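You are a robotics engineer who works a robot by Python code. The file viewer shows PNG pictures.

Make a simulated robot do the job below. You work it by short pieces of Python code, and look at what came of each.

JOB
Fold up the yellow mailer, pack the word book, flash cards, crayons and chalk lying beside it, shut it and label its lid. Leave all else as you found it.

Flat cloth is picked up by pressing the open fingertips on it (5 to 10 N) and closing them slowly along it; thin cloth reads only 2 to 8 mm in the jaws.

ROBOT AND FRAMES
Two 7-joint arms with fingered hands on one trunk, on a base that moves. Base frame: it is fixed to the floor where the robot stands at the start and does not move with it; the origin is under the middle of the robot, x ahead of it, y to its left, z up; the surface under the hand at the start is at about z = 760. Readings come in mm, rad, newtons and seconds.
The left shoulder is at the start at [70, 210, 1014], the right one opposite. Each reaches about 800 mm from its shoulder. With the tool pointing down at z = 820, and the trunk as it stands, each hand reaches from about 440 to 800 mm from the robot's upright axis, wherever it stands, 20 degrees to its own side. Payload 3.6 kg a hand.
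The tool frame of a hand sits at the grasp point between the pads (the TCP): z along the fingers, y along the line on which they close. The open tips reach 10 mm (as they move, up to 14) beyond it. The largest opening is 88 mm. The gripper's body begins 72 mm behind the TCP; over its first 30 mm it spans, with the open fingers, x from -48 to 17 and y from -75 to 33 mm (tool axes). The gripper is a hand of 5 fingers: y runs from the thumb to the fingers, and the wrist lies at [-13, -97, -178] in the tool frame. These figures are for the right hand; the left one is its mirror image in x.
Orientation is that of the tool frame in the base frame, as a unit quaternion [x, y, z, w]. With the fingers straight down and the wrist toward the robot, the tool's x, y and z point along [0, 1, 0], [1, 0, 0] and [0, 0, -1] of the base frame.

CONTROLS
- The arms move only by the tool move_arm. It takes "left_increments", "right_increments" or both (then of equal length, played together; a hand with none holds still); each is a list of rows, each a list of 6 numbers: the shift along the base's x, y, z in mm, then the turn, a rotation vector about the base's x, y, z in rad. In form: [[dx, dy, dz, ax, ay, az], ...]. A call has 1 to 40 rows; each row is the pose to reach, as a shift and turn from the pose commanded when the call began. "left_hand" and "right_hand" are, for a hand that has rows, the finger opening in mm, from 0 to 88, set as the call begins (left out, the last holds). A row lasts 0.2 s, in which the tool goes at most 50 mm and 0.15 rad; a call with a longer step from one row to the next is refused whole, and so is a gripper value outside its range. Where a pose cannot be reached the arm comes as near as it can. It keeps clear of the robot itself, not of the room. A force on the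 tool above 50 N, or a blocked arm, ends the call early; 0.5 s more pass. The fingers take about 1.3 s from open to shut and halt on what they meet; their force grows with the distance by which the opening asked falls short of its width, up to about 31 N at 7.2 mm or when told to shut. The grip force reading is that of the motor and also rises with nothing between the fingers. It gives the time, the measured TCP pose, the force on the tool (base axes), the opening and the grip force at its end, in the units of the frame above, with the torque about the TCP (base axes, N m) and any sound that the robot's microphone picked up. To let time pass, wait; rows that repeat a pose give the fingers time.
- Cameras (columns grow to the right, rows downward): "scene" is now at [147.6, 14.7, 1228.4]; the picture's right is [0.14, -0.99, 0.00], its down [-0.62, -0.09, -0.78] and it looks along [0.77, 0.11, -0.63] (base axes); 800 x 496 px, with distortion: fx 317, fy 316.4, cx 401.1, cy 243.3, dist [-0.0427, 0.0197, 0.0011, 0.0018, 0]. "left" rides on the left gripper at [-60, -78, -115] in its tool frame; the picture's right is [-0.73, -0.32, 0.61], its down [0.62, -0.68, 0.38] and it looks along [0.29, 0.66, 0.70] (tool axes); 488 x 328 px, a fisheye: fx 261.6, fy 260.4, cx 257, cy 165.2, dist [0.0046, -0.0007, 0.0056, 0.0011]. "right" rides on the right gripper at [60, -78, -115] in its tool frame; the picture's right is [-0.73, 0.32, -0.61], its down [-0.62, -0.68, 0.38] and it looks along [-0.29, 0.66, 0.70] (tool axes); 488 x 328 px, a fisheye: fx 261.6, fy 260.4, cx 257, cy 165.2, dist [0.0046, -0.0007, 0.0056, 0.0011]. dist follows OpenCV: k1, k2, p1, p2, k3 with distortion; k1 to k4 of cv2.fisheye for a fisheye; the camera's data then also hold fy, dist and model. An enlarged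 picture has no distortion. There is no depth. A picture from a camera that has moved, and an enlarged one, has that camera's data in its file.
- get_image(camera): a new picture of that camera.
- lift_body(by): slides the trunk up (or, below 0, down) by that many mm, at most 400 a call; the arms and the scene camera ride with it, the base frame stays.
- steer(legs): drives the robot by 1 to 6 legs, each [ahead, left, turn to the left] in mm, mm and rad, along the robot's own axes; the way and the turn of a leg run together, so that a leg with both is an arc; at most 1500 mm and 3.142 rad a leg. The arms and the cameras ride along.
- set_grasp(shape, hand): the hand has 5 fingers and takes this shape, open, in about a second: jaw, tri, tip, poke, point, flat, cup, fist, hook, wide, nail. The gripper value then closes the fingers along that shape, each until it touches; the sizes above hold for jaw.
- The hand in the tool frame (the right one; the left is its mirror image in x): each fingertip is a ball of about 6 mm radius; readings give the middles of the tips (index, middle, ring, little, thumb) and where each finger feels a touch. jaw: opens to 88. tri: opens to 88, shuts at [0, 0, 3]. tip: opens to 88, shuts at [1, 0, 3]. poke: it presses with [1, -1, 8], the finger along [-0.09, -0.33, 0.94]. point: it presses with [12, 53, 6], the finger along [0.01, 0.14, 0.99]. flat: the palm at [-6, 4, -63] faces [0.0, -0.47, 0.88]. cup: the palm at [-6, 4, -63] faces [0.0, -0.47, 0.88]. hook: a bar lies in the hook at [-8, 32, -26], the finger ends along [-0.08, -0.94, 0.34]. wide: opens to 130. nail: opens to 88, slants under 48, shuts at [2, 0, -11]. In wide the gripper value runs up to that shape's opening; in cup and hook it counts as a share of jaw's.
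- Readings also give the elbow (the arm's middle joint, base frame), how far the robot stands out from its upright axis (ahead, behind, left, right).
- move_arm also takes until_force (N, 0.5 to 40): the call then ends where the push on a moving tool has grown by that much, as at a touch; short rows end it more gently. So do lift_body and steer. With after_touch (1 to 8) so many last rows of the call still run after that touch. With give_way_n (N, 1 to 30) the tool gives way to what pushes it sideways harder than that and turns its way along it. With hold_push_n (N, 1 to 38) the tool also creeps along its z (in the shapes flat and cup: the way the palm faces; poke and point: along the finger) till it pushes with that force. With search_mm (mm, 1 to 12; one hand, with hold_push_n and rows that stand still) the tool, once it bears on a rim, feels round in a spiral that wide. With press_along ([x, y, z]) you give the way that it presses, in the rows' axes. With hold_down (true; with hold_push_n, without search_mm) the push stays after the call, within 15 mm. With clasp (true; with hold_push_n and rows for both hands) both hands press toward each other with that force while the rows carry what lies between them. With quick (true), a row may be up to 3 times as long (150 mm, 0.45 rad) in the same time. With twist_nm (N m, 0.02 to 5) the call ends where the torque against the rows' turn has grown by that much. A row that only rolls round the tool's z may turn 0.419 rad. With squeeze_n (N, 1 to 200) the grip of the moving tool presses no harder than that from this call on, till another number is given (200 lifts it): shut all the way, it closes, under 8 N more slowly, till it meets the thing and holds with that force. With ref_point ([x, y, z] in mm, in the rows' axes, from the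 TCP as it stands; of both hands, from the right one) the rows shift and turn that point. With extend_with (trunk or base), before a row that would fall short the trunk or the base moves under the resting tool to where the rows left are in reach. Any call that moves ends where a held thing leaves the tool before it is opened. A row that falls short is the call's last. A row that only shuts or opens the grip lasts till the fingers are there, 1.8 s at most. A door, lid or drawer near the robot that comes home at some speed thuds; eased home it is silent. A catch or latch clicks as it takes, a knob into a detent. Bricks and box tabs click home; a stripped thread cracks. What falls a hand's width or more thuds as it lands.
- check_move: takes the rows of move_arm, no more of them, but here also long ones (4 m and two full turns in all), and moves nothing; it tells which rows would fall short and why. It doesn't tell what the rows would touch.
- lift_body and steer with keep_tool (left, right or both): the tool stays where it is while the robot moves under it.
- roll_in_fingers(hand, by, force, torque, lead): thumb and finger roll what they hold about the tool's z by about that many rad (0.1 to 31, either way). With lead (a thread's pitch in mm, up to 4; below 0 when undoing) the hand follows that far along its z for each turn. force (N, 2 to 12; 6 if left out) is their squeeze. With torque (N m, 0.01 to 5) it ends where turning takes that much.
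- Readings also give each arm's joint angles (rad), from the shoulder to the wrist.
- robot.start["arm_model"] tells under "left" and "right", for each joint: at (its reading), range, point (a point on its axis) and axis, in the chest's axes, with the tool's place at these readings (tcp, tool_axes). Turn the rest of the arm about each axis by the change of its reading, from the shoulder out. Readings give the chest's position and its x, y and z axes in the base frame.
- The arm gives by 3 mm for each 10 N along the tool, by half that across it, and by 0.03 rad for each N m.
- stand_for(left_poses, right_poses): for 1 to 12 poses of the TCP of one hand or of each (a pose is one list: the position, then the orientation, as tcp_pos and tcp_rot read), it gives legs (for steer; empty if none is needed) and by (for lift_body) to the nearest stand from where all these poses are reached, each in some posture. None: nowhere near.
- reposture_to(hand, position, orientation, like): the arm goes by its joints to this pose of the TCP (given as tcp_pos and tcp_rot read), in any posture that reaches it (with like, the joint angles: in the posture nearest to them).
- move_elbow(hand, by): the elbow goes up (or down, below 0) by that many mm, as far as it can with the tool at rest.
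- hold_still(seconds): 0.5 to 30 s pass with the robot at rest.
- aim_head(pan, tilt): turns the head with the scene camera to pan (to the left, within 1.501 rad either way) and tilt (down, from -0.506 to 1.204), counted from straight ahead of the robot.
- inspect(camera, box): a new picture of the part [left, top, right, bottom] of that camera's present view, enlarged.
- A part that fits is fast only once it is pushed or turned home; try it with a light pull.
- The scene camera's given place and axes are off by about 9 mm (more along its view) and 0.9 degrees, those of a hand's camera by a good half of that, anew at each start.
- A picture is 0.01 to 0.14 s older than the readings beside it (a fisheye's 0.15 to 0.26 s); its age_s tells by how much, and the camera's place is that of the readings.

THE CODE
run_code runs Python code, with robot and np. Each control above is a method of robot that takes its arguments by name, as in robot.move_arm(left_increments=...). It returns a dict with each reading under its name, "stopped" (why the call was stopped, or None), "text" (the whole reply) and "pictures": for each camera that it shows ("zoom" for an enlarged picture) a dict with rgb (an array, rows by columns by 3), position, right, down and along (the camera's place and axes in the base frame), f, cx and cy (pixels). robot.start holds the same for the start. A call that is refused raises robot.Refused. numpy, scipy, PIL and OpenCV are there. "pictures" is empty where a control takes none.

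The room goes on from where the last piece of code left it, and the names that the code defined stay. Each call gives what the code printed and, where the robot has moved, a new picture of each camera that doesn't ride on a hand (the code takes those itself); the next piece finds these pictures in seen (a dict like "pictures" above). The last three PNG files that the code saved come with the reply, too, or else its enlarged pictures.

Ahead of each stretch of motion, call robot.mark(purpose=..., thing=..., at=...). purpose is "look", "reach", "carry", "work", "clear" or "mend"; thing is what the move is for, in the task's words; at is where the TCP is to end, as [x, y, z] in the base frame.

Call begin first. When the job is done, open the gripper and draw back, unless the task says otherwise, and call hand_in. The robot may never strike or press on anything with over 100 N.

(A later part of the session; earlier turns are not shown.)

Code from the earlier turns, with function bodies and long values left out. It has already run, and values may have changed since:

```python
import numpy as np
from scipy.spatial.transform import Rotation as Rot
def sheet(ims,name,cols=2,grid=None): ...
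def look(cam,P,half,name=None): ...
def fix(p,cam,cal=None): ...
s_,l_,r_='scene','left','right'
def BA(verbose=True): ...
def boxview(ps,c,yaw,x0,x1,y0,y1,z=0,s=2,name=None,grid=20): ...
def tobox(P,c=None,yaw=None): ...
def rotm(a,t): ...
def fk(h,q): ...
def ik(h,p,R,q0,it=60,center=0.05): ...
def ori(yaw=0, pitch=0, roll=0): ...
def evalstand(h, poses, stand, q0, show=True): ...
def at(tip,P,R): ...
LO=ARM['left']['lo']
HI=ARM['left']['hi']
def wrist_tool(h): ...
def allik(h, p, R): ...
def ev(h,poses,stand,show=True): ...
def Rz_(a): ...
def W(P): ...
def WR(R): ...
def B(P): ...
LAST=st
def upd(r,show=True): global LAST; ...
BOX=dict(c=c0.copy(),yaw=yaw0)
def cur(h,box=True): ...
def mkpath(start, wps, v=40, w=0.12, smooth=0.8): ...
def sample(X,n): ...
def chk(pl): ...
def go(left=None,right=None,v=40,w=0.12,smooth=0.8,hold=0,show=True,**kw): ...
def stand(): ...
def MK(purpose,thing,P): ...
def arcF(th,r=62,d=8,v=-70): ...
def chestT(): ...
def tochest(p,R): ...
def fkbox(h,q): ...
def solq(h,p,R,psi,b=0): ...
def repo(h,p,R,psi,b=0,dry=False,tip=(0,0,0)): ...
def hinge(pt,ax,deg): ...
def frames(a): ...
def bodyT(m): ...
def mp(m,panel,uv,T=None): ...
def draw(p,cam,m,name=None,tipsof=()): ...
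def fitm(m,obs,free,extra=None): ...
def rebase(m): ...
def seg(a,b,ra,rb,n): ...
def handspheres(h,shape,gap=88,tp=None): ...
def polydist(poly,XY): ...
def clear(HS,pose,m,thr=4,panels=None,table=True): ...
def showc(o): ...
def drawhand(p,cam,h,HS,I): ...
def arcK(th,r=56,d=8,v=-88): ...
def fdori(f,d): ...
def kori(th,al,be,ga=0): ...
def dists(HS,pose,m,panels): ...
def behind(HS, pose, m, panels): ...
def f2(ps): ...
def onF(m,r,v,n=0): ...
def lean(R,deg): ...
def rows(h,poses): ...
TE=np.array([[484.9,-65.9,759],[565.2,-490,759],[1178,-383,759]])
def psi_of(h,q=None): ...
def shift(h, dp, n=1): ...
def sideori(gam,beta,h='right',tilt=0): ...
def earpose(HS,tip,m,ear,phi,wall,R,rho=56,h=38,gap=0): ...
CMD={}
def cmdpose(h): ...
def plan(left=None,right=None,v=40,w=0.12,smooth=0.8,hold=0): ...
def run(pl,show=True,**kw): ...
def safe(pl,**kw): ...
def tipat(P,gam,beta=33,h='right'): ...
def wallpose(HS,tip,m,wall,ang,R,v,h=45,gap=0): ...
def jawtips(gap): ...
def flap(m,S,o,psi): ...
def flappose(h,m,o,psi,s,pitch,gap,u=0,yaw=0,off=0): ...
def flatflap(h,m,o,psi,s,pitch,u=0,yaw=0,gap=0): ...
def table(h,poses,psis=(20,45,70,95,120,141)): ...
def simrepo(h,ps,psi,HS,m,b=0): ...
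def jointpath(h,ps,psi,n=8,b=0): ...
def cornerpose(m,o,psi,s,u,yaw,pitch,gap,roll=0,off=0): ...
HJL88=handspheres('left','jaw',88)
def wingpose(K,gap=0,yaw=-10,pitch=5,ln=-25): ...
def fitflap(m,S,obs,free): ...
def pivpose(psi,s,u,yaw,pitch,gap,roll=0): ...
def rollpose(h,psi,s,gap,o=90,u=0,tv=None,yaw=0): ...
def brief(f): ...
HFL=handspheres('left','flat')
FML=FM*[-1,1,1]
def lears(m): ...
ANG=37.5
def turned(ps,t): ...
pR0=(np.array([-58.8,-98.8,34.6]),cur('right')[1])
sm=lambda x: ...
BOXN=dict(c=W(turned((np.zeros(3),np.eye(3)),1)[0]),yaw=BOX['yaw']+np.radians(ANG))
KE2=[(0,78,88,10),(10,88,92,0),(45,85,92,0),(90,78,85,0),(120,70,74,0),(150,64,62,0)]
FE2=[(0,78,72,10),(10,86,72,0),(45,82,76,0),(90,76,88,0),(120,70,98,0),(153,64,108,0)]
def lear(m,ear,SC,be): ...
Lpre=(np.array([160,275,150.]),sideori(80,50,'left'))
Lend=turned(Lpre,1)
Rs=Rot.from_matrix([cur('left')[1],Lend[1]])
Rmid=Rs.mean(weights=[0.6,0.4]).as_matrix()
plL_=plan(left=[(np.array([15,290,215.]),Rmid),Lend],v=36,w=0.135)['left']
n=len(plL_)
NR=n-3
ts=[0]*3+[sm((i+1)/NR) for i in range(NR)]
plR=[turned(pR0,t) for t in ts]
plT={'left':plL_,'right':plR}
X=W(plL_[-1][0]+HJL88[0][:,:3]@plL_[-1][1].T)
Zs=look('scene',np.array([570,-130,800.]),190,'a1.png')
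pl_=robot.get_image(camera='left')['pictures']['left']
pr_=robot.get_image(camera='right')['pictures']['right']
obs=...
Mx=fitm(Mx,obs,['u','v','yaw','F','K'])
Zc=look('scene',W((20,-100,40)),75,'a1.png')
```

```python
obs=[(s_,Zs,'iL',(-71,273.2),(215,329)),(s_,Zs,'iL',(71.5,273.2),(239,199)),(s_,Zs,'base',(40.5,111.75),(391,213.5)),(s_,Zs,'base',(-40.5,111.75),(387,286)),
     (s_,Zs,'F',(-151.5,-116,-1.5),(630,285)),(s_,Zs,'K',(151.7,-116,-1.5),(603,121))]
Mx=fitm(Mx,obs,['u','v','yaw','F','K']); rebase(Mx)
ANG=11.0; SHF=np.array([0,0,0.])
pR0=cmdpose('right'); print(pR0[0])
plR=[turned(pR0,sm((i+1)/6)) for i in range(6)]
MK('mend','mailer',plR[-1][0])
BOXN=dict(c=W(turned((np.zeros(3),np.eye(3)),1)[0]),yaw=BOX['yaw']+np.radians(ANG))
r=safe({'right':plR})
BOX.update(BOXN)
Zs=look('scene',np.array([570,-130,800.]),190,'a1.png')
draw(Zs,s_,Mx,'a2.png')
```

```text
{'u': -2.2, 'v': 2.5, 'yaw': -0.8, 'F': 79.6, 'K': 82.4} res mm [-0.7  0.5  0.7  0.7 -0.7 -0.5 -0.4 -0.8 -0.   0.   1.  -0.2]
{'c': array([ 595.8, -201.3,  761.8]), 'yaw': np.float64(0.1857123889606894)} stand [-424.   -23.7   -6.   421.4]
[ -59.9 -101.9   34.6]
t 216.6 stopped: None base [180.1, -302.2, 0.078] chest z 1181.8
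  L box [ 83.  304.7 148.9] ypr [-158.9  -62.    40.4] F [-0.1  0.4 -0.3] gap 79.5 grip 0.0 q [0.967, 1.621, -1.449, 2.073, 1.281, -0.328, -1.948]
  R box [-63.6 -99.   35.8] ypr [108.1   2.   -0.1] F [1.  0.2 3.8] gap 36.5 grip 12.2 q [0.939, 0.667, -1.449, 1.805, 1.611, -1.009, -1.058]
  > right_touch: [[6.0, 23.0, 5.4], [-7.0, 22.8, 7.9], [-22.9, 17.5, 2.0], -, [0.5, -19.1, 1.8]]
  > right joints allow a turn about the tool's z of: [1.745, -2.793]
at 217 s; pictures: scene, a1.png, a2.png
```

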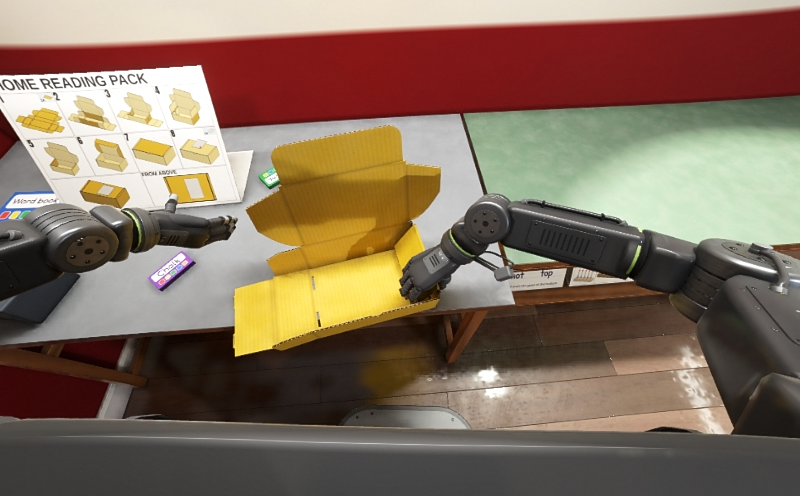

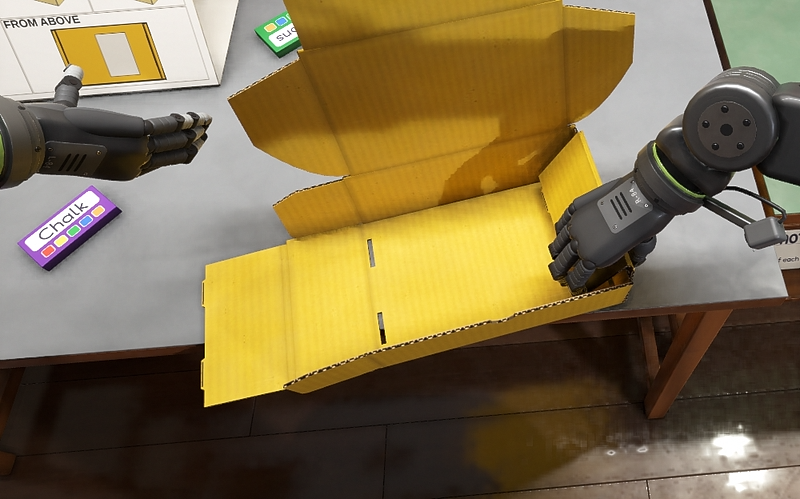

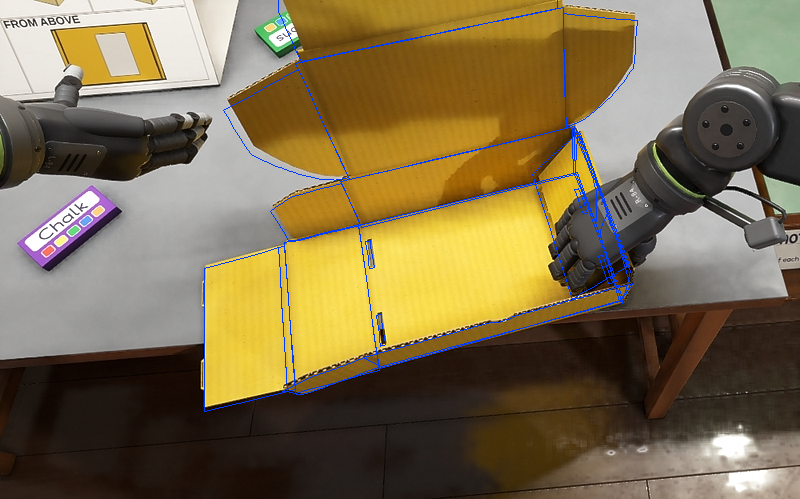

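```python
p0,R0_=cur('right'); print(p0)
Rr=ori(90,3,0)
pl=plan(right=[(np.array([-55,-101,42.]),R0_,6),(np.array([-48,-104,62.]),Rr,10),(np.array([-40,-108,88.]),Rr,16)],v=14,w=0.08)
print(len(pl['right']))
MK('clear','mailer',pl['right'][-1][0]+[0,0,70])
r=safe(pl,right_hand=88)
r=robot.lift_body(by=70); CMD['left']=CMD['right']=None; upd(r)
r=robot.set_grasp(shape='flat',hand='left'); upd(r)
Zs=look('scene',np.array([570,-160,800.]),210,'a1.png')
draw(Zs,s_,dict(Mx,oR=58,bR=8,iR=75),'a2.png')
```

```text
[ -60.1 -101.8   35.8]
8
t 221.9 stopped: None base [180.1, -302.2, 0.078] chest z 1181.8
  L box [160.9 266.3 148.7] ypr [-169.9  -62.    40.4] F [ 1.2 -0.3 -0.4] gap 79.5 grip 0.1 q [0.967, 1.621, -1.449, 2.073, 1.281, -0.328, -1.948]
  R box [ -41.2 -107.2   87.7] ypr [90.3  3.1  0.1] F [-0.1 -0.3  0.4] gap 87.7 grip 0.0 q [1.002, 0.705, -1.377, 1.873, 1.637, -1.031, -0.897]
  > right joints allow a turn about the tool's z of: [1.571, -2.618]
t 223.3 stopped: None base [180.1, -302.2, 0.078] chest z 1251.4
  L box [160.6 265.4 219. ] ypr [-169.9  -62.    40.4] F [-0.3  0.  -0.3] gap 79.5 grip 0.1 q [0.972, 1.621, -1.454, 2.073, 1.283, -0.328, -1.95]
  R box [ -40.9 -107.2  157.7] ypr [90.3  3.1  0.1] F [-0.7 -0.5 -0.2] gap 87.7 grip 0.1 q [1.009, 0.707, -1.386, 1.873, 1.642, -1.025, -0.897]
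t 224.2 stopped: None base [180.1, -302.2, 0.078] chest z 1251.2
  L box [160.5 265.5 219.5] ypr [-169.9  -62.    40.4] F [ 0.1  0.3 -0.1] gap 80.5 grip 0.1 q [0.974, 1.623, -1.454, 2.075, 1.285, -0.33, -1.95]
  R box [ -41.  -107.5  158.2] ypr [90.3  3.1  0.1] F [-0.4  0.8  0.5] gap 87.7 grip 0.1 q [1.011, 0.707, -1.386, 1.874, 1.642, -1.026, -0.897]
at 224 s; pictures: scene, a1.png, a2.png
```

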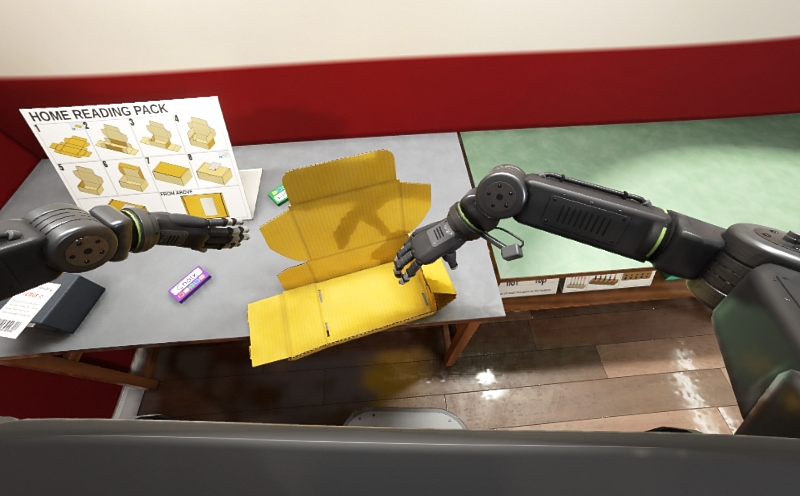

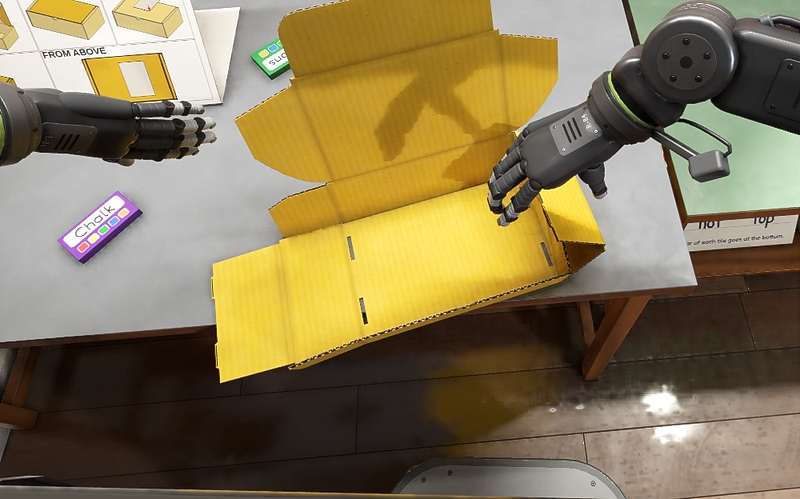

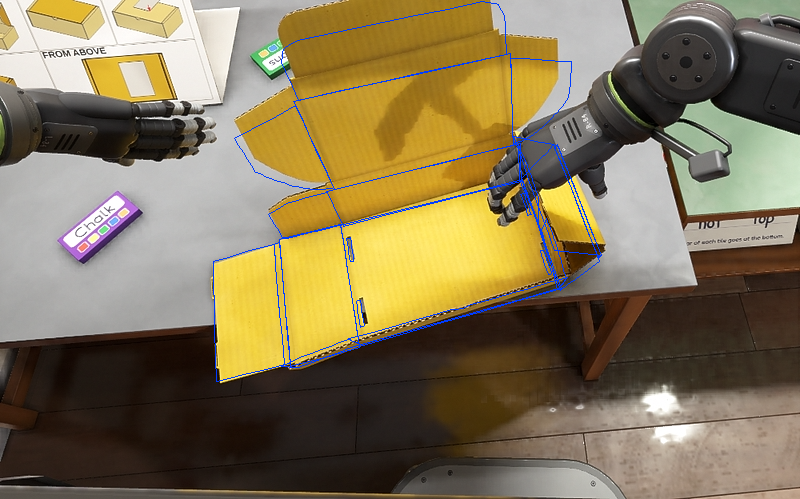

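```python
obs=[(s_,Zs,'iL',(-71,273.2),(220,382)),(s_,Zs,'iL',(71.5,273.2),(213,263.5)),(s_,Zs,'base',(40.5,111.75),(351,248)),(s_,Zs,'base',(-40.5,111.75),(363,311)),(s_,Zs,'base',(-40.5,-111.75),(547,254)),
     (s_,Zs,'F',(-151.5,-116,-1.5),(569.5,273)),(s_,Zs,'lid',(301.5,-107.5),(499,31)),(s_,Zs,'lid',(301.5,107.5),(289,81)),(s_,Zs,'oR',(-78,-194,-1.5),(605,247))]
Mx=fitm(dict(Mx,oR=58,bR=8,iR=75,eFR=80,eKR=80),obs,['u','v','yaw','F','K','oR']); rebase(Mx)
print('table edge',B(TE[0]),B(TE[1]))
draw(Zs,s_,Mx,'a2.png')
Ml=dict(Mx,eFL=0,eKL=0)
HJR88=handspheres('right','jaw',88)
RHold=(np.array([4,-14,9.7]),ori(25,0,0))
print('hold',showc(clear(HJR88,RHold,Ml,12)))
ok_=lear(Ml,'eKL',KE2,38); of_=lear(Ml,'eFL',FE2,38)
def hh(HA,pa,HB,pb):
    A=pa[0]+HA[0][:,:3]@pa[1].T; Bq=pb[0]+HB[0][:,:3]@pb[1].T
    D=np.linalg.norm(A[:,None]-Bq[None],axis=2)-HA[0][:,3][:,None]-HB[0][:,3][None]
    i,j=np.unravel_index(D.argmin(),D.shape); return round(D.min()),str(HA[1][i]),str(HB[1][j])
for ear,oo in (('eKL',ok_),('eFL',of_)):
    for o in oo: print(ear,np.round(o[0][0]),showc(clear(HFL,o[0],o[1],6)),hh(HFL,o[0],HJR88,RHold))
ev('left',[o[0] for o in ok_+of_],stand()); ev('right',[RHold],stand())
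```

```text
{'u': 7.1, 'v': -2.0, 'yaw': 2.0, 'F': 75.5, 'K': 75.6, 'oR': 52.7} res mm [ 0.6  0.7 -0.2  0.1 -0.7 -0.8 -0.  -1.2 -1.5 -0.9  1.8 -0.6 -0.6 -0.3  0.8  0.5 -0.   2.6]
{'c': array([ 577.3, -192.8,  761.8]), 'yaw': np.float64(0.4130174357558239)} stand [-404.6   58.4  -19.   489.4]
table edge [-33.7 153.3  -2.8] [-130.4 -267.4   -2.8]
hold middle_tip/base:0.2 index_tip/base:1.2 thumb_tip/base:1.7 ring_tip/base:3.2 middle_tip/table:3.2 index_tip/table:4.2 thumb_tip/table:4.7 ring_tip/table:6.2 middle/base:9.7 index/base:10.1 thumb/base:10.7 ring_tip/K:11.7
eKL [165. 233.  61.]  (151, 'ring_tip', 'index')
eKL [136. 230.  68.] ring/eKL:-0 ring_tip/eKL:0.1 middle/eKL:2.2 middle_tip/eKL:2.4 index/eKL:3.5 index_tip/eKL:5.6 little_tip/eKL:5.7 (143, 'ring_tip', 'index')
eKL [109. 223.  70.] ring_tip/eKL:0 ring/eKL:3.9 middle_tip/eKL:5.2 (133, 'ring_tip', 'index')
eKL [ 81. 195.  78.] ring_tip/eKL:0 middle_tip/eKL:4.8 (100, 'ring_tip', 'index')
eKL [ 77. 172.  83.] ring_tip/eKL:0 middle_tip/eKL:1.1 (70, 'ring_tip', 'index')
eKL [ 81. 155.  79.] middle_tip/eKL:-0 ring_tip/eKL:3.9 (49, 'ring_tip', 'index')
eFL [-72. 245.  62.]  (143, 'little_tip', 'cam')
eFL [-47. 246.  68.] ring_tip/eFL:0 middle_tip/eFL:2.9 ring/eFL:3.8 (143, 'little_tip', 'cam')
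eFL [-15. 237.  71.] ring_tip/eFL:0 middle_tip/eFL:5.6 ring/eFL:6 (141, 'little_tip', 'cam')
eFL [ 20. 193.  80.] ring_tip/eFL:-0 middle_tip/eFL:4.8 (116, 'little_tip', 'cam')
eFL [ 23. 151.  83.] ring_tip/eFL:0 middle_tip/eFL:1.3 (86, 'little_tip', 'cam')
eFL [  9. 114.  78.] middle_tip/eFL:0 ring_tip/eFL:3.9 (58, 'little_tip', 'cam')
    [165. 233.  61.] | - m0.56 psi 126 [92..128] | + m0.95 psi 81 [5..128]
    [136. 230.  68.] | - m0.54 psi 128 [92..128] | + m0.87 psi 81 [14..128]
    [109. 223.  70.] | - m0.61 psi 128 [95..128] | + m0.76 psi 74 [14..128]
    [ 81. 195.  78.] | - m0.57 psi 86 [27..128] | + m0.57 psi 45 [5..128]
    [ 77. 172.  83.] | - m0.46 psi 32 [5..128] | + m0.46 psi 18 [5..128]
    [ 81. 155.  79.] | - m0.45 psi 11 [2..128] | + m0.23 psi 2 [2..128]
    [-72. 245.  62.] | - m0.09 psi 128 [99..128] | + m0.25 psi 59 [59..119]
    [-47. 246.  68.] | - m0.18 psi 128 [74..128] | + m0.32 psi 50 [47..117]
    [-15. 237.  71.] | - m0.38 psi 128 [56..128] | + m0.38 psi 41 [32..113]
    [ 20. 193.  80.] | - m0.44 psi 90 [45..128] | + m0.44 psi 38 [14..128]
    [ 23. 151.  83.] | - m0.46 psi 101 [47..128] | + m0.46 psi 45 [11..128]
    [  9. 114.  78.] | - m0.50 psi 110 [59..128] | + m0.50 psi 47 [14..128]
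    [  4. -14.  10.] | - m0.64 psi 83 [5..126] | + m0.03 psi 77 [63..92]
at 224 s; pictures: a2.png
```

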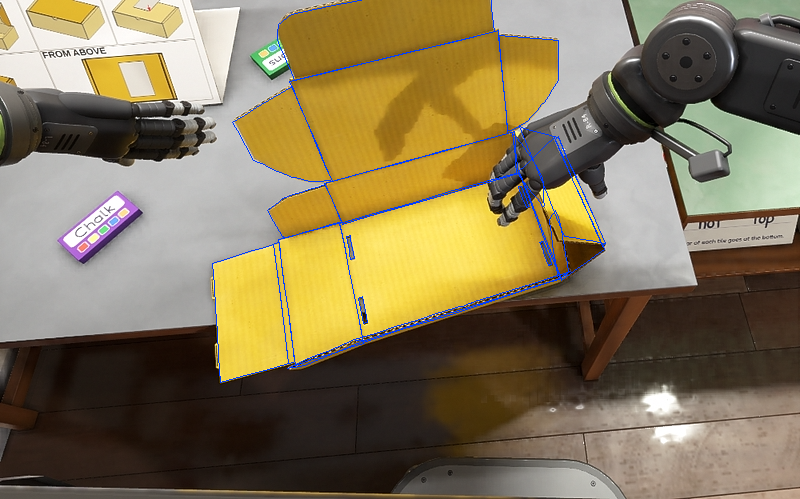

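```python
KE2=[(0,75.6,88,9),(10,87,92,0),(45,85,92,0),(90,76,85,0),(120,69,74,0),(151,64,62,0)]
FE2=[(0,75.5,68,9),(10,85,70,0),(45,82,76,0),(90,75,88,0),(120,68,98,0),(153,64,108,0)]
ok_=lear(Ml,'eKL',KE2,38); of_=lear(Ml,'eFL',FE2,34)
pk=[o[0] for o in ok_]; pf=[o[0] for o in of_]
wpR=[(np.array([-20,-45,150.]),ori(55,2,0)),(np.array([0,-14,85.]),ori(27,0,0)),(np.array([4,-14,22.]),RHold[1],30),(np.array([4,-14,0.5]),RHold[1],9)]
wpL=[(pk[0][0]+[14,28,70],pk[0][1]),(pk[0][0]+[2,3,8],pk[0][1]),(pk[0][0],pk[0][1],12)]
plH=plan(left=wpL,right=wpR,v=36,w=0.12)
for a,b in zip(plH['left'],plH['right']):
    print(np.round(a[0]),showc(clear(HFL,a,Ml,10)),'|',np.round(b[0]),showc({k:v for k,v in clear(HJR88,b,Ml,10).items() if k[1] not in('base','table')}))
# whole left path, for reach only
back=[(pk[4][0]+[-6,14,0],pk[4][1]),(pk[3][0]+[-25,35,3],pk[3][1]),(np.array([20,285,78.]),sideori(78,35,'left')),(pf[0][0]+[-2,42,6],pf[0][1]),pf[0]]
full=plH['left']+sample(mkpath(pk[0],pk[1:]+back+pf[1:],v=45,w=0.14,smooth=0.8),39-len(plH['left'])) if False else None
full=[plH['left'][i] for i in range(0,len(plH['left']),2)]+pk+back+pf[1:]
chk({'left':full}); chk(plH)
```

```text
[163. 262. 219.]  | [ -51. -102.  158.] 
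[163. 262. 216.]  | [-47. -94. 157.] 
[165. 262. 208.]  | [-40. -82. 155.] 
[168. 262. 194.]  | [-34. -70. 154.] 
[171. 261. 178.]  | [-27. -58. 152.] 
[174. 261. 161.]  | [-21. -47. 148.] 
[176. 260. 145.]  | [-16. -38. 136.] 
[177. 258. 129.]  | [-11. -31. 120.] 
[176. 254. 113.]  | [ -6. -23. 105.] 
[173. 248.  97.]  | [ -1. -17.  87.] 
[171. 242.  83.]  | [  1. -14.  62.] 
[168. 237.  71.]  | [  3. -14.  34.] 
[167. 235.  64.] ring/eKL:9.4 | [  4. -14.  17.] 
[166. 233.  61.] ring/eKL:8.3 | [  4. -14.   8.] 
[166. 233.  60.] ring/eKL:7.8 little/eKL:9.5 | [  4. -14.   1.] ring_tip/K:9.7
[166. 233.  60.] ring/eKL:7.7 little/eKL:9.3 | [  4. -14.   0.] ring_tip/K:9.6 little_tip/K:9.8
24 rows: left hand would fall short: row 7, 8, 9, 10, 11, 18, 19, 20, 24 (row 7: joint 7 at its end (1 is at the shoulder); short by 12.0 mm and 0.0 rad; another posture of the arm reaches the last pose; with extend_with the robot looks for a place from which the rows are in reach)
left fingertips at the last pose, as now bent (base frame): [[490.0, -131.0, 793.0], [494.0, -150.0, 804.0], [496.0, -152.0, 824.0], [493.0, -146.0, 850.0], [487.0, -80.0, 791.0]]
16 rows: left hand would fall short: row 12, 13, 14, 15, 16 (row 12: joint 7 at its end (1 is at the shoulder); short by 5.0 mm and 0.0 rad; another posture of the arm reaches the last pose; with extend_with the robot looks for a place from which the rows are in reach)
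left fingertips at the last pose, as now bent (base frame): [[605.0, 27.0, 776.0], [615.0, 10.0, 785.0], [618.0, 7.0, 805.0], [614.0, 11.0, 832.0], [584.0, 74.0, 777.0]]
right fingertips at the last pose, as now bent (base frame): [[615.0, -164.0, 760.0], [626.0, -173.0, 759.0], [638.0, -181.0, 763.0], [643.0, -193.0, 778.0], [553.0, -242.0, 761.0]]
at 224 s; pictures: scene
```

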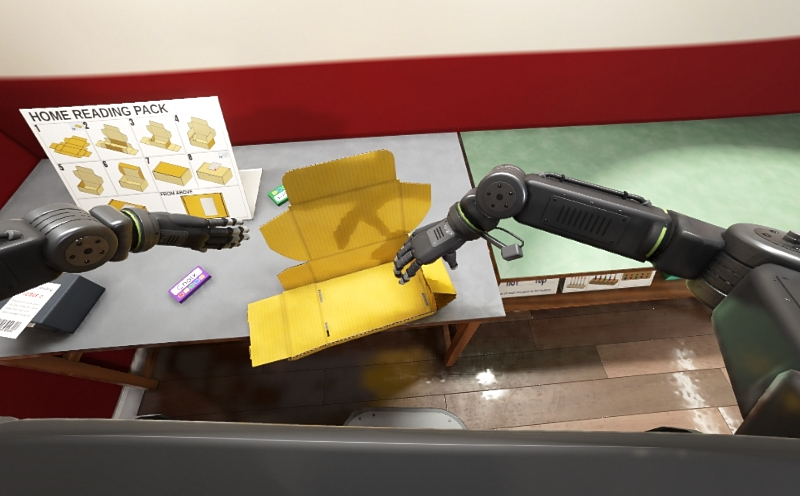

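```python
np.set_printoptions(precision=2,suppress=True,linewidth=170)
print(LO,HI,psi_of('left'))
def lear(m,ear,SC,be,tilt=0): return [earpose(HFL,FML,m,ear,phi,wall,sideori(gam,be,'left',tilt),53,33,gp) for phi,wall,gam,gp in SC]
def qs(h,poses,psi=95,b=0):
    for ps in poses:
        try: print('   ',np.round(ps[0]),np.round(solq(h,ps[0],ps[1],psi,b),2))
        except Exception as e: print('   ',np.round(ps[0]),'--',e)
for tilt in (-25,25):
    ok_=lear(Ml,'eKL',KE2,38,tilt); of_=lear(Ml,'eFL',FE2,34,tilt)
    print('tilt',tilt,'palm',np.round(ok_[0][0][1]@[0,-.47,.88],2))
    qs('left',[o[0] for o in ok_+of_])
    print([showc({k:v for k,v in clear(HFL,o[0],o[1],4).items()}) for o in ok_+of_])
```

```text
[-1.15 -0.4  -2.57  0.03 -2.86 -1.41 -3.  ] [2.97 2.57 2.57 2.51 2.86 1.41 3.  ] (108, '-')
tilt -25 palm [ 0.91 -0.23  0.33]
    [178. 218.  76.] -- setting an array element with a sequence. The requested array has an inhomogeneous shape after 1 dimensions. The detected shape was (2,) + inhomogeneous part.
    [143. 216.  87.] -- setting an array element with a sequence. The requested array has an inhomogeneous shape after 1 dimensions. The detected shape was (2,) + inhomogeneous part.
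    [110. 211.  89.] -- setting an array element with a sequence. The requested array has an inhomogeneous shape after 1 dimensions. The detected shape was (2,) + inhomogeneous part.
    [ 83. 180.  99.] -- setting an array element with a sequence. The requested array has an inhomogeneous shape after 1 dimensions. The detected shape was (2,) + inhomogeneous part.
    [ 81. 157. 103.] -- setting an array element with a sequence. The requested array has an inhomogeneous shape after 1 dimensions. The detected shape was (2,) + inhomogeneous part.
    [ 87. 141.  98.] -- setting an array element with a sequence. The requested array has an inhomogeneous shape after 1 dimensions. The detected shape was (2,) + inhomogeneous part.
    [-70. 236.  78.] -- setting an array element with a sequence. The requested array has an inhomogeneous shape after 1 dimensions. The detected shape was (2,) + inhomogeneous part.
    [-44. 236.  84.] -- setting an array element with a sequence. The requested array has an inhomogeneous shape after 1 dimensions. The detected shape was (2,) + inhomogeneous part.
    [ -9. 222.  88.] -- setting an array element with a sequence. The requested array has an inhomogeneous shape after 1 dimensions. The detected shape was (2,) + inhomogeneous part.
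    [ 19. 179.  96.] -- setting an array element with a sequence. The requested array has an inhomogeneous shape after 1 dimensions. The detected shape was (2,) + inhomogeneous part.
    [ 19. 140. 100.] -- setting an array element with a sequence. The requested array has an inhomogeneous shape after 1 dimensions. The detected shape was (2,) + inhomogeneous part.
    [  5. 104.  94.] -- setting an array element with a sequence. The requested array has an inhomogeneous shape after 1 dimensions. The detected shape was (2,) + inhomogeneous part.
['', 'ring_tip/eKL:0 ring/eKL:0.3 little_tip/eKL:2.2', 'ring_tip/eKL:0', 'ring_tip/eKL:0', 'middle_tip/eKL:-0 ring_tip/eKL:1.6', 'middle_tip/eKL:0', '', 'middle_tip/eFL:0 index_tip/eFL:3.8', 'middle_tip/eFL:0 ring_tip/eFL:0.6', 'ring_tip/eFL:0 middle_tip/eFL:2.5', 'ring_tip/eFL:0 middle_tip/eFL:1.5', 'middle_tip/eFL:-0 ring_tip/eFL:0.3']
tilt 25 palm [ 0.89  0.29 -0.33]
    [158. 246.  41.] -- setting an array element with a sequence. The requested array has an inhomogeneous shape after 1 dimensions. The detected shape was (2,) + inhomogeneous part.
    [132. 245.  50.] -- setting an array element with a sequence. The requested array has an inhomogeneous shape after 1 dimensions. The detected shape was (2,) + inhomogeneous part.
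    [ 97. 233.  53.] -- setting an array element with a sequence. The requested array has an inhomogeneous shape after 1 dimensions. The detected shape was (2,) + inhomogeneous part.
    [ 72. 207.  62.] -- setting an array element with a sequence. The requested array has an inhomogeneous shape after 1 dimensions. The detected shape was (2,) + inhomogeneous part.
    [ 64. 184.  66.] -- setting an array element with a sequence. The requested array has an inhomogeneous shape after 1 dimensions. The detected shape was (2,) + inhomogeneous part.
    [ 67. 162.  61.] -- setting an array element with a sequence. The requested array has an inhomogeneous shape after 1 dimensions. The detected shape was (2,) + inhomogeneous part.
    [-99. 258.  36.] -- setting an array element with a sequence. The requested array has an inhomogeneous shape after 1 dimensions. The detected shape was (2,) + inhomogeneous part.
    [-70. 259.  44.] -- setting an array element with a sequence. The requested array has an inhomogeneous shape after 1 dimensions. The detected shape was (2,) + inhomogeneous part.
    [-29. 250.  48.] -- setting an array element with a sequence. The requested array has an inhomogeneous shape after 1 dimensions. The detected shape was (2,) + inhomogeneous part.
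    [ 10. 205.  57.] -- setting an array element with a sequence. The requested array has an inhomogeneous shape after 1 dimensions. The detected shape was (2,) + inhomogeneous part.
    [ 14. 166.  61.] -- setting an array element with a sequence. The requested array has an inhomogeneous shape after 1 dimensions. The detected shape was (2,) + inhomogeneous part.
    [  5. 131.  55.] -- setting an array element with a sequence. The requested array has an inhomogeneous shape after 1 dimensions. The detected shape was (2,) + inhomogeneous part.
['', 'index/eKL:-0.6 index_tip/eKL:1.1', 'middle_tip/eKL:-0 ring_tip/eKL:0.8 middle/eKL:3.7', 'ring_tip/eKL:-0 middle_tip/eKL:3.3', 'ring_tip/eKL:0 middle_tip/eKL:1.9', 'middle_tip/eKL:0 ring_tip/eKL:0.6', '', 'ring_tip/eFL:0', 'ring_tip/eFL:0', 'ring_tip/eFL:0 middle_tip/eFL:2.3', 'middle_tip/eFL:0 ring_tip/eFL:3.5', 'middle_tip/eFL:0 index_tip/eFL:3']
at 224 s; pictures: none, as the robot has not moved
```

```python
def qs(h,poses,psi=95,b=0):
    for ps in poses:
        try:
            o=solq(h,ps[0],ps[1],psi,b); print('   ',np.round(ps[0]),np.round(o[0],2),np.round(o[1],2))
        except Exception as e: print('   ',np.round(ps[0]),'--',str(e)[:40])
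def chq(pl):
    rr=robot.check_move(**{h+'_increments':rows(h,ps) for h,ps in pl.items()}); print(rr['text'].split('\n')[0][:330]); return rr
for tilt in (0,25,40):
    ok_=lear(Ml,'eKL',KE2,38,tilt); of_=lear(Ml,'eFL',FE2,34,tilt)
    pk=[o[0] for o in ok_]; pf=[o[0] for o in of_]
    print('tilt',tilt)
    qs('left',[pk[0],pk[2],pk[5],pf[0],pf[2],pf[5]],100)
    back=[(pk[4][0]+[-6,14,0],pk[4][1]),(pk[3][0]+[-25,35,3],pk[3][1]),((pk[3][0]+pf[0][0])/2+[0,65,8],sideori(78,35,'left',tilt)),(pf[0][0]+[-2,42,6],pf[0][1]),pf[0]]
    chq({'left':[(pk[0][0]+[14,28,70],pk[0][1])]+pk+back+pf[1:]})
```

```text
tilt 0
    [166. 233.  60.] [ 0.1   1.14 -0.75  1.56  2.52 -0.28  2.74] 0.26
    [109. 223.  70.] [-0.24  1.16 -0.46  1.75  2.31 -0.28  2.86] 0.14
    [ 81. 154.  79.] [ 0.52  1.12 -1.5   2.07 -0.53 -0.81 -0.16] 0.45
    [-79. 250.  57.] [-1.06  0.35  0.16  2.12  1.73 -0.25  2.92] 0.09
    [-14. 238.  67.] [-0.92  0.8   0.01  2.07  1.81 -0.07  3.11] -0.11
    [ 10. 116.  74.] [-0.05  1.16 -0.83  1.96  2.25 -0.2   2.79] 0.21
left hand would fall short: row 2, 3, 4, 10, 11, 12 (row 2: joint 7 at its end (1 is at the shoulder); short by 20.0 mm and 0.0 rad; another posture of the arm reaches the last pose; with extend_with the robot looks for a place from which the rows are in reach)
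tilt 25
    [158. 246.  41.] [ 0.2   1.18 -0.84  1.6   1.76 -0.3  -2.35] 0.65
    [ 97. 233.  53.] [-0.17  1.21 -0.53  1.83  1.49 -0.3  -2.17] 0.68
    [ 67. 162.  61.] [ 0.66  1.12 -1.59  2.1  -0.2  -0.85  0.05] 0.42
    [-99. 258.  36.] [-1.08  0.41  0.13  2.19  0.8  -0.29 -2.02] 0.07
    [-29. 250.  48.] [-0.92  0.87  0.    2.14  0.49 -0.24 -1.39] 0.23
    [  5. 131.  55.] [ 0.08  1.2  -0.96  2.03  1.2  -0.24 -2.  ] 0.49
every row is in reach
tilt 40
    [155. 253.  31.] [ 0.33  1.17 -0.95  1.57  1.61 -0.4  -1.93] 0.94
    [ 87. 240.  44.] [-0.08  1.23 -0.6   1.84  1.33 -0.4  -1.74] 0.67
    [ 54. 164.  53.] [ 0.72  1.13 -1.61  2.1   0.   -0.83  0.17] 0.41
    [-113.  260.   27.] [-1.09  0.49  0.1   2.23  0.57 -0.39 -1.49] 0.07
    [-40. 254.  39.] [-0.91  0.93 -0.01  2.17  0.52 -0.36 -1.12] 0.25
    [ -3. 140.  46.] [ 0.21  1.21 -1.07  2.05  1.05 -0.35 -1.56] 0.47
every row is in reach
at 224 s; pictures: scene
```

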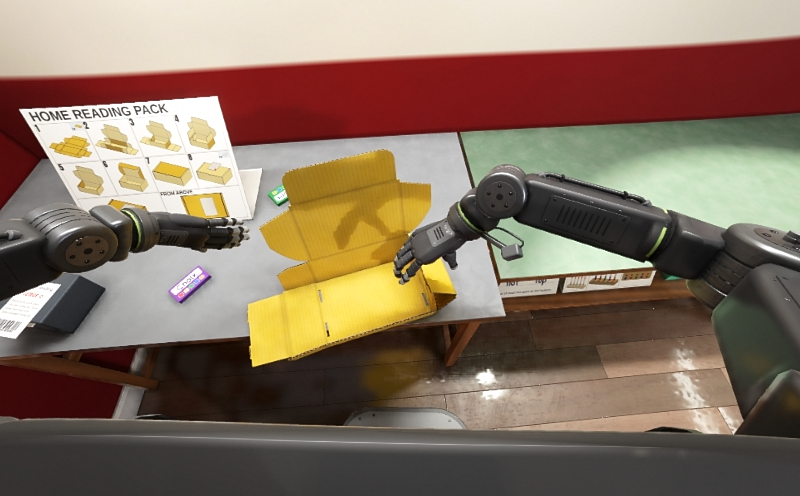

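```python
TL=30
ok_=lear(Ml,'eKL',KE2,40,TL); of_=lear(Ml,'eFL',FE2,36,TL)
pk=[o[0] for o in ok_]; pf=[o[0] for o in of_]
def low(HS,ps):
    X=ps[0]+HS[0][:,:3]@ps[1].T; d=X[:,2]-HS[0][:,3]+3
    return {str(n):int(round(d[HS[1]==n].min())) for n in dict.fromkeys(HS[1])}
print(low(HFL,pk[0]),low(HFL,pf[0]))
wpL=[(pk[0][0]+[14,28,70],pk[0][1]),(pk[0][0]+[2,3,8],pk[0][1]),(pk[0][0],pk[0][1],12)]
plH=plan(left=wpL,right=wpR,v=36,w=0.12)
print([showc(clear(HFL,a,Ml,6)) for a in plH['left']])
ok=min(low(HFL,pk[0]).values())>6 and low(HFL,pk[0])['cam']>30
if ok:
    MK('reach','mailer back-left ear',pk[0][0])
    r=safe(plH)
    Zs=look('scene',W((0,60,40)),190,'a1.png')
```

```text
{'index_tip': 13, 'index': 20, 'middle_tip': 19, 'middle': 25, 'ring_tip': 37, 'ring': 42, 'little_tip': 62, 'little': 67, 'thumb_tip': 21, 'thumb': 25, 'palm': 68, 'wrist': 115, 'cam': 91} {'index_tip': 12, 'index': 19, 'middle_tip': 19, 'middle': 25, 'ring_tip': 37, 'ring': 42, 'little_tip': 62, 'little': 67, 'thumb_tip': 18, 'thumb': 21, 'palm': 63, 'wrist': 106, 'cam': 78}
['', '', '', '', '', '', '', '', '', '', '', '', '', 'index/eKL:4.9', 'index/eKL:4.6', 'index/eKL:4.5']
t 229.0 stopped: None base [180.1, -302.2, 0.078] chest z 1251.4
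  L box [156.  247.7  40.7] ypr [-136.5  -31.5   41.7] F [-0.5  0.4 -0.5] gap 0.0 grip 0.0 q [0.749, 1.246, -1.531, 1.62, 1.758, -0.152, -2.091]
  R box [  4.4 -14.2   9.8] ypr [24.7  1.9 -0.4] F [-5.4 -4.2 22.2] gap 87.7 grip 0.1 q [0.606, 0.319, -1.4, 1.6, 0.244, -0.866, 0.674]
  > right_touch: [-, [-7.3, 51.3, 10.1], -, -, [0.0, -51.2, 6.7]]
  > left joints allow a turn about the tool's z of: [2.443, 0.0]
  > right joints allow a turn about the tool's z of: [0.873, -0.698]
at 229 s; pictures: scene, a1.png
```

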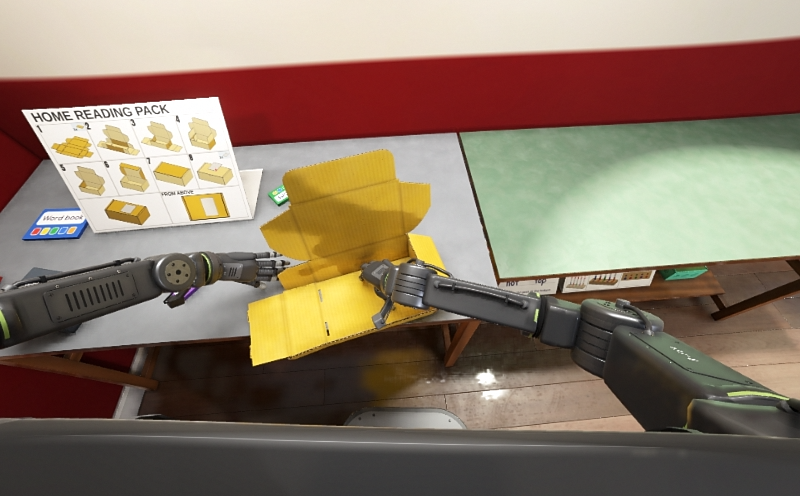

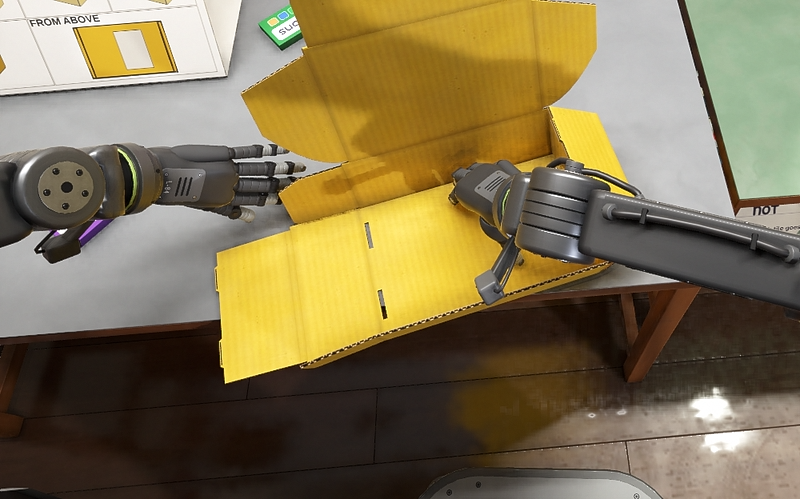

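```python
plK=plan(left=[(p_,R_,13) for p_,R_ in pk[1:]],v=14,w=0.1,smooth=0.6)
print(len(plK['left']))
MK('work','mailer back-left ear',pk[-1][0])
r=safe(plK)
Zs=look('scene',W((0,80,40)),150,'a1.png')
draw(Zs,s_,ok_[-1][1],'a2.png',tipsof=('left',))
```

```text
14
t 233.3 stopped: None base [180.1, -302.2, 0.078] chest z 1251.6
  L box [ 62.9 164.   62.1] ypr [-109.8  -30.9   41.4] F [-0.1  0.3  0.2] gap 0.0 grip 0.1 q [0.047, 0.993, -0.806, 2.107, 0.061, -0.873, -0.436]
  R box [  3.9 -14.5   8.4] ypr [24.9  1.4 -0.3] F [-5.6 -4.3 18.5] gap 79.3 grip 0.1 q [0.609, 0.319, -1.401, 1.599, 0.257, -0.873, 0.668]
  > left_touch: [-, [12.0, 92.1, -10.9], [31.2, 87.8, -20.7], -, -]
  > right_touch: [-, [-7.1, 54.0, 8.8], -, -, [1.9, -53.1, 6.1]]
  > left joints allow a turn about the tool's z of: [2.094, -2.269]
at 233 s; pictures: scene, a1.png, a2.png
```

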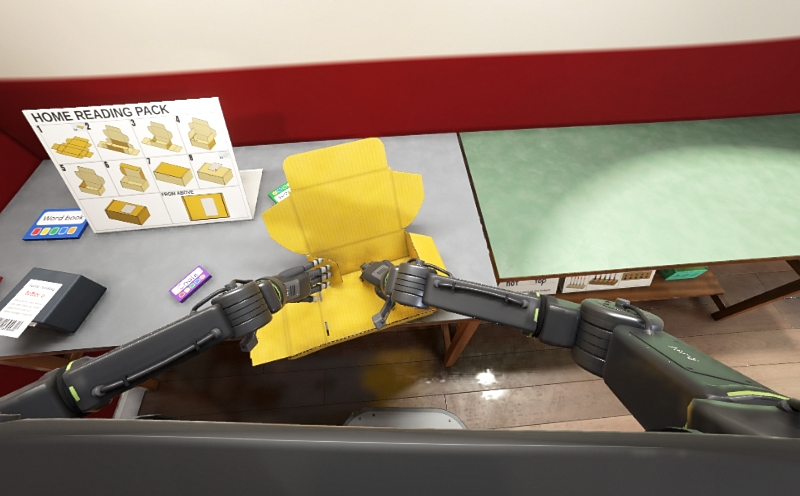

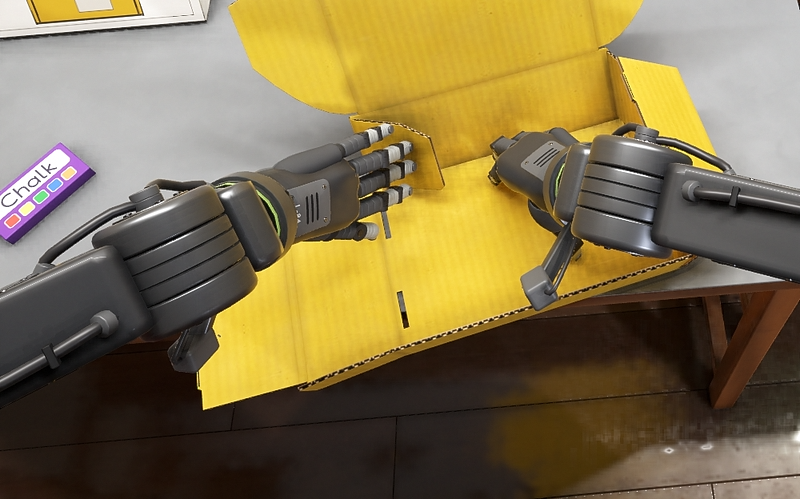

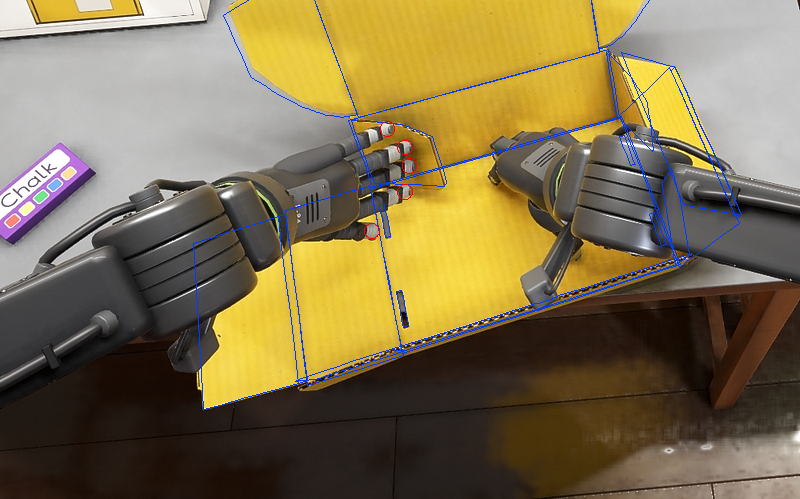

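```python
back=[(pk[4][0]+[-6,14,0],pk[4][1],22),(pk[3][0]+[-25,35,3],pk[3][1],28),((pk[3][0]+pf[0][0])/2+[0,72,8],sideori(78,38,'left',TL),36),(pf[0][0]+[-2,48,6],pf[0][1],36),(pf[0][0],pf[0][1],18)]
pl1=plan(left=back,v=30,w=0.12,smooth=0.7)
mt=dict(Ml,eKL=70,K=76)
print(len(pl1['left']),[showc({k:v for k,v in clear(HFL,a,mt,6).items() if k[1]!='eKL'}) for a in pl1['left']])
plF=plan(left=back+[(p_,R_,13) for p_,R_ in pf[1:]],v=30,w=0.12,smooth=0.6)
print(len(plF['left']))
rr=chq(plF)
```

```text
14 ['', '', '', '', '', '', '', '', '', '', '', '', 'little_tip/eFL:3.4', 'little_tip/eFL:2.3']
29
every row is in reach
at 235 s; pictures: scene
```

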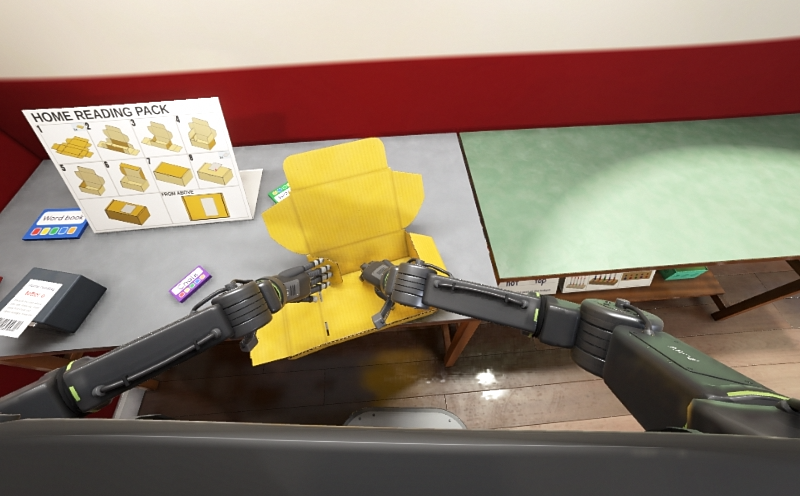

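```python
MK('work','mailer front-left ear',pf[-1][0])
r=run(plF)
Zs=look('scene',W((0,80,40)),150,'a1.png')
draw(Zs,s_,dict(of_[-1][1],eKL=78),'a2.png',tipsof=('left',))
```

```text
t 242.8 stopped: None base [180.1, -302.2, 0.078] chest z 1253.3
  L box [  2.5 132.8  52.4] ypr [-153.7  -27.8   44.3] F [-0.3  0.7  0.2] gap 0.0 grip 0.0 q [0.695, 1.244, -1.663, 2.054, 0.438, -0.176, -1.018]
  R box [  5.2 -14.    8.5] ypr [24.9  1.7 -0.5] F [-3.9 -3.5 20.6] gap 78.3 grip 0.0 q [0.606, 0.318, -1.401, 1.597, 0.25, -0.866, 0.672]
  > left_touch: [-, [5.2, 97.1, -20.3], -, -, -]
  > right_touch: [-, [-6.9, 53.0, 9.9], -, -, [2.8, -51.7, 6.7]]
  > left joints allow a turn about the tool's z of: [1.745, -2.967]
at 243 s; pictures: scene, a1.png, a2.png
```

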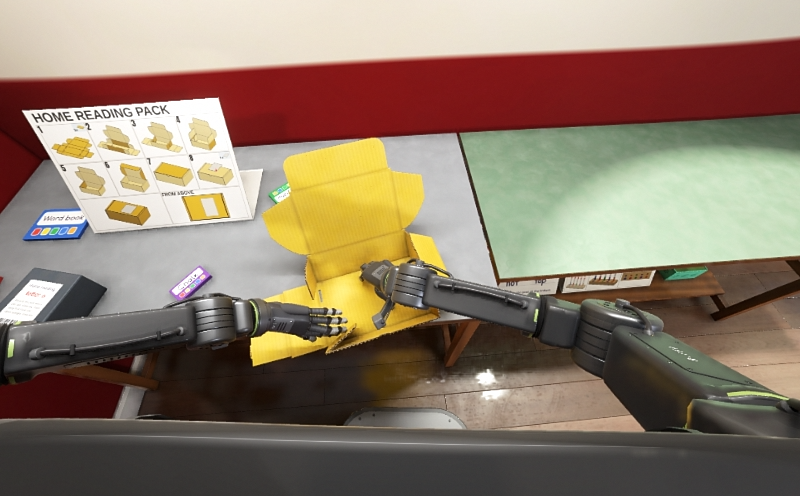

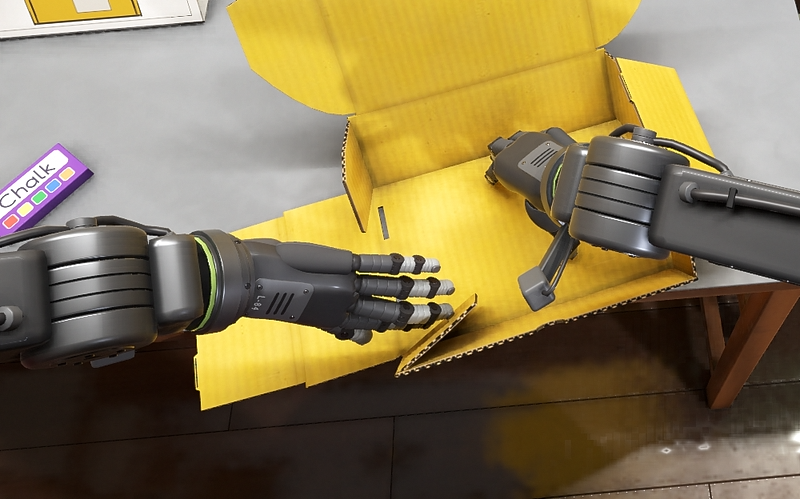

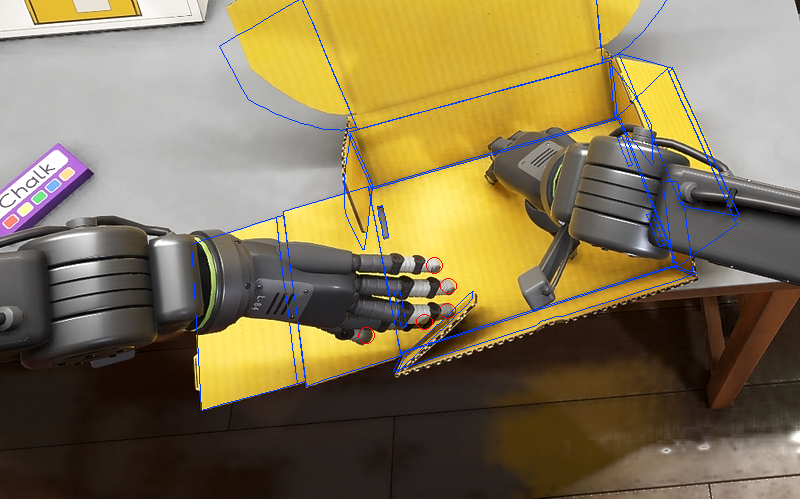

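```python
def tabclear(HS,ps):
    X=ps[0]+HS[0][:,:3]@ps[1].T; a,b=B(TE[0])[:2],B(TE[1])[:2]; e=(a-b)/np.linalg.norm(a-b); n=np.array([e[1],-e[0]])
    dout=-((X[:,:2]-a)@n); dz=X[:,2]+3
    d=np.where((dout>0)&(dz>0),np.hypot(dout,dz),np.maximum(dout,dz))-HS[0][:,3]
    i=d.argmin(); return round(float(d[i]),1),str(HS[1][i])
Mf=dict(Ml,eKL=80,eFL=80,K=66,F=66)
FS2=[(0,0,55,13,-50,-22,7),(6,3,55,13,-50,-22,0),(20,10,55,13,-44,-18,0),(40,12,56,11,-28,-12,0),(60,12,57,7,-14,-8,0),(80,12,58,3,-6,-6,0),(94,12,58,0,-4,-6,0)]
pS=[]
for o,ps_i,s,pit,u,yw,gp in FS2:
    ps,mm=flatflap('left',Mf,o,ps_i,s,pit,u,yw,gp); pS.append(ps)
    print(o,np.round(ps[0]),'tip',np.round(ps[0]+ps[1]@FML),tabclear(HFL,ps),showc(clear(HFL,ps,mm,4,None,False)),hh(HFL,ps,HJR88,RHold))
qs('left',pS,100); print(psi_of('left'))
```

```text
0 [-90. 329. -69.] tip [-50. 256. -33.] (18.7, 'little_tip') index/iL:3.3 (253, 'middle_tip', 'index_tip')
6 [-90. 332. -41.] tip [-50. 258.  -6.] (19.8, 'little_tip') index/iL:-0.3 (252, 'middle_tip', 'index_tip')
20 [-79. 326.   8.] tip [-44. 250.  43.] (46.3, 'ring_tip') index/iL:-0.4 index_tip/iL:3.6 (233, 'index_tip', 'cam')
40 [-55. 303.  59.] tip [-28. 222.  91.] (87.9, 'middle_tip') middle_tip/iL:0 index/iL:1.2 index_tip/iL:1.4 middle/iL:3.8 (199, 'index_tip', 'cam')
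60 [-36. 269.  95.] tip [-14. 184. 122.] (118.1, 'middle_tip') middle_tip/iL:0 (165, 'index_tip', 'cam')
80 [-25. 225. 117.] tip [ -6. 138. 138.] (134.1, 'middle_tip') middle_tip/iL:0 (127, 'index_tip', 'cam')
94 [-23. 192. 123.] tip [ -4. 104. 138.] (134.7, 'middle_tip') middle_tip/iL:0 (99, 'index_tip', 'cam')
    [-90. 329. -69.] [-0.7   0.7   0.08  1.43  2.09 -0.78 -1.99] 0.46
    [-90. 332. -41.] [-0.78  0.72  0.16  1.55  2.05 -0.78 -1.91] 0.37
    [-79. 326.   8.] [-0.88  0.81  0.25  1.72  2.02 -0.8  -1.78] 0.27
    [-55. 303.  59.] [-0.93  0.97  0.3   1.88  1.97 -0.77 -1.58] 0.22
    [-36. 269.  95.] [-0.92  1.14  0.3   2.03  1.84 -0.72 -1.31] 0.24
    [-25. 225. 117.] [-0.71  1.31  0.1   2.14  1.63 -0.66 -0.96] 0.38
    [-23. 192. 123.] [-0.21  1.39 -0.41  2.19  1.43 -0.63 -0.65] 0.32
(111, '-')
at 243 s; pictures: none, as the robot has not moved
```

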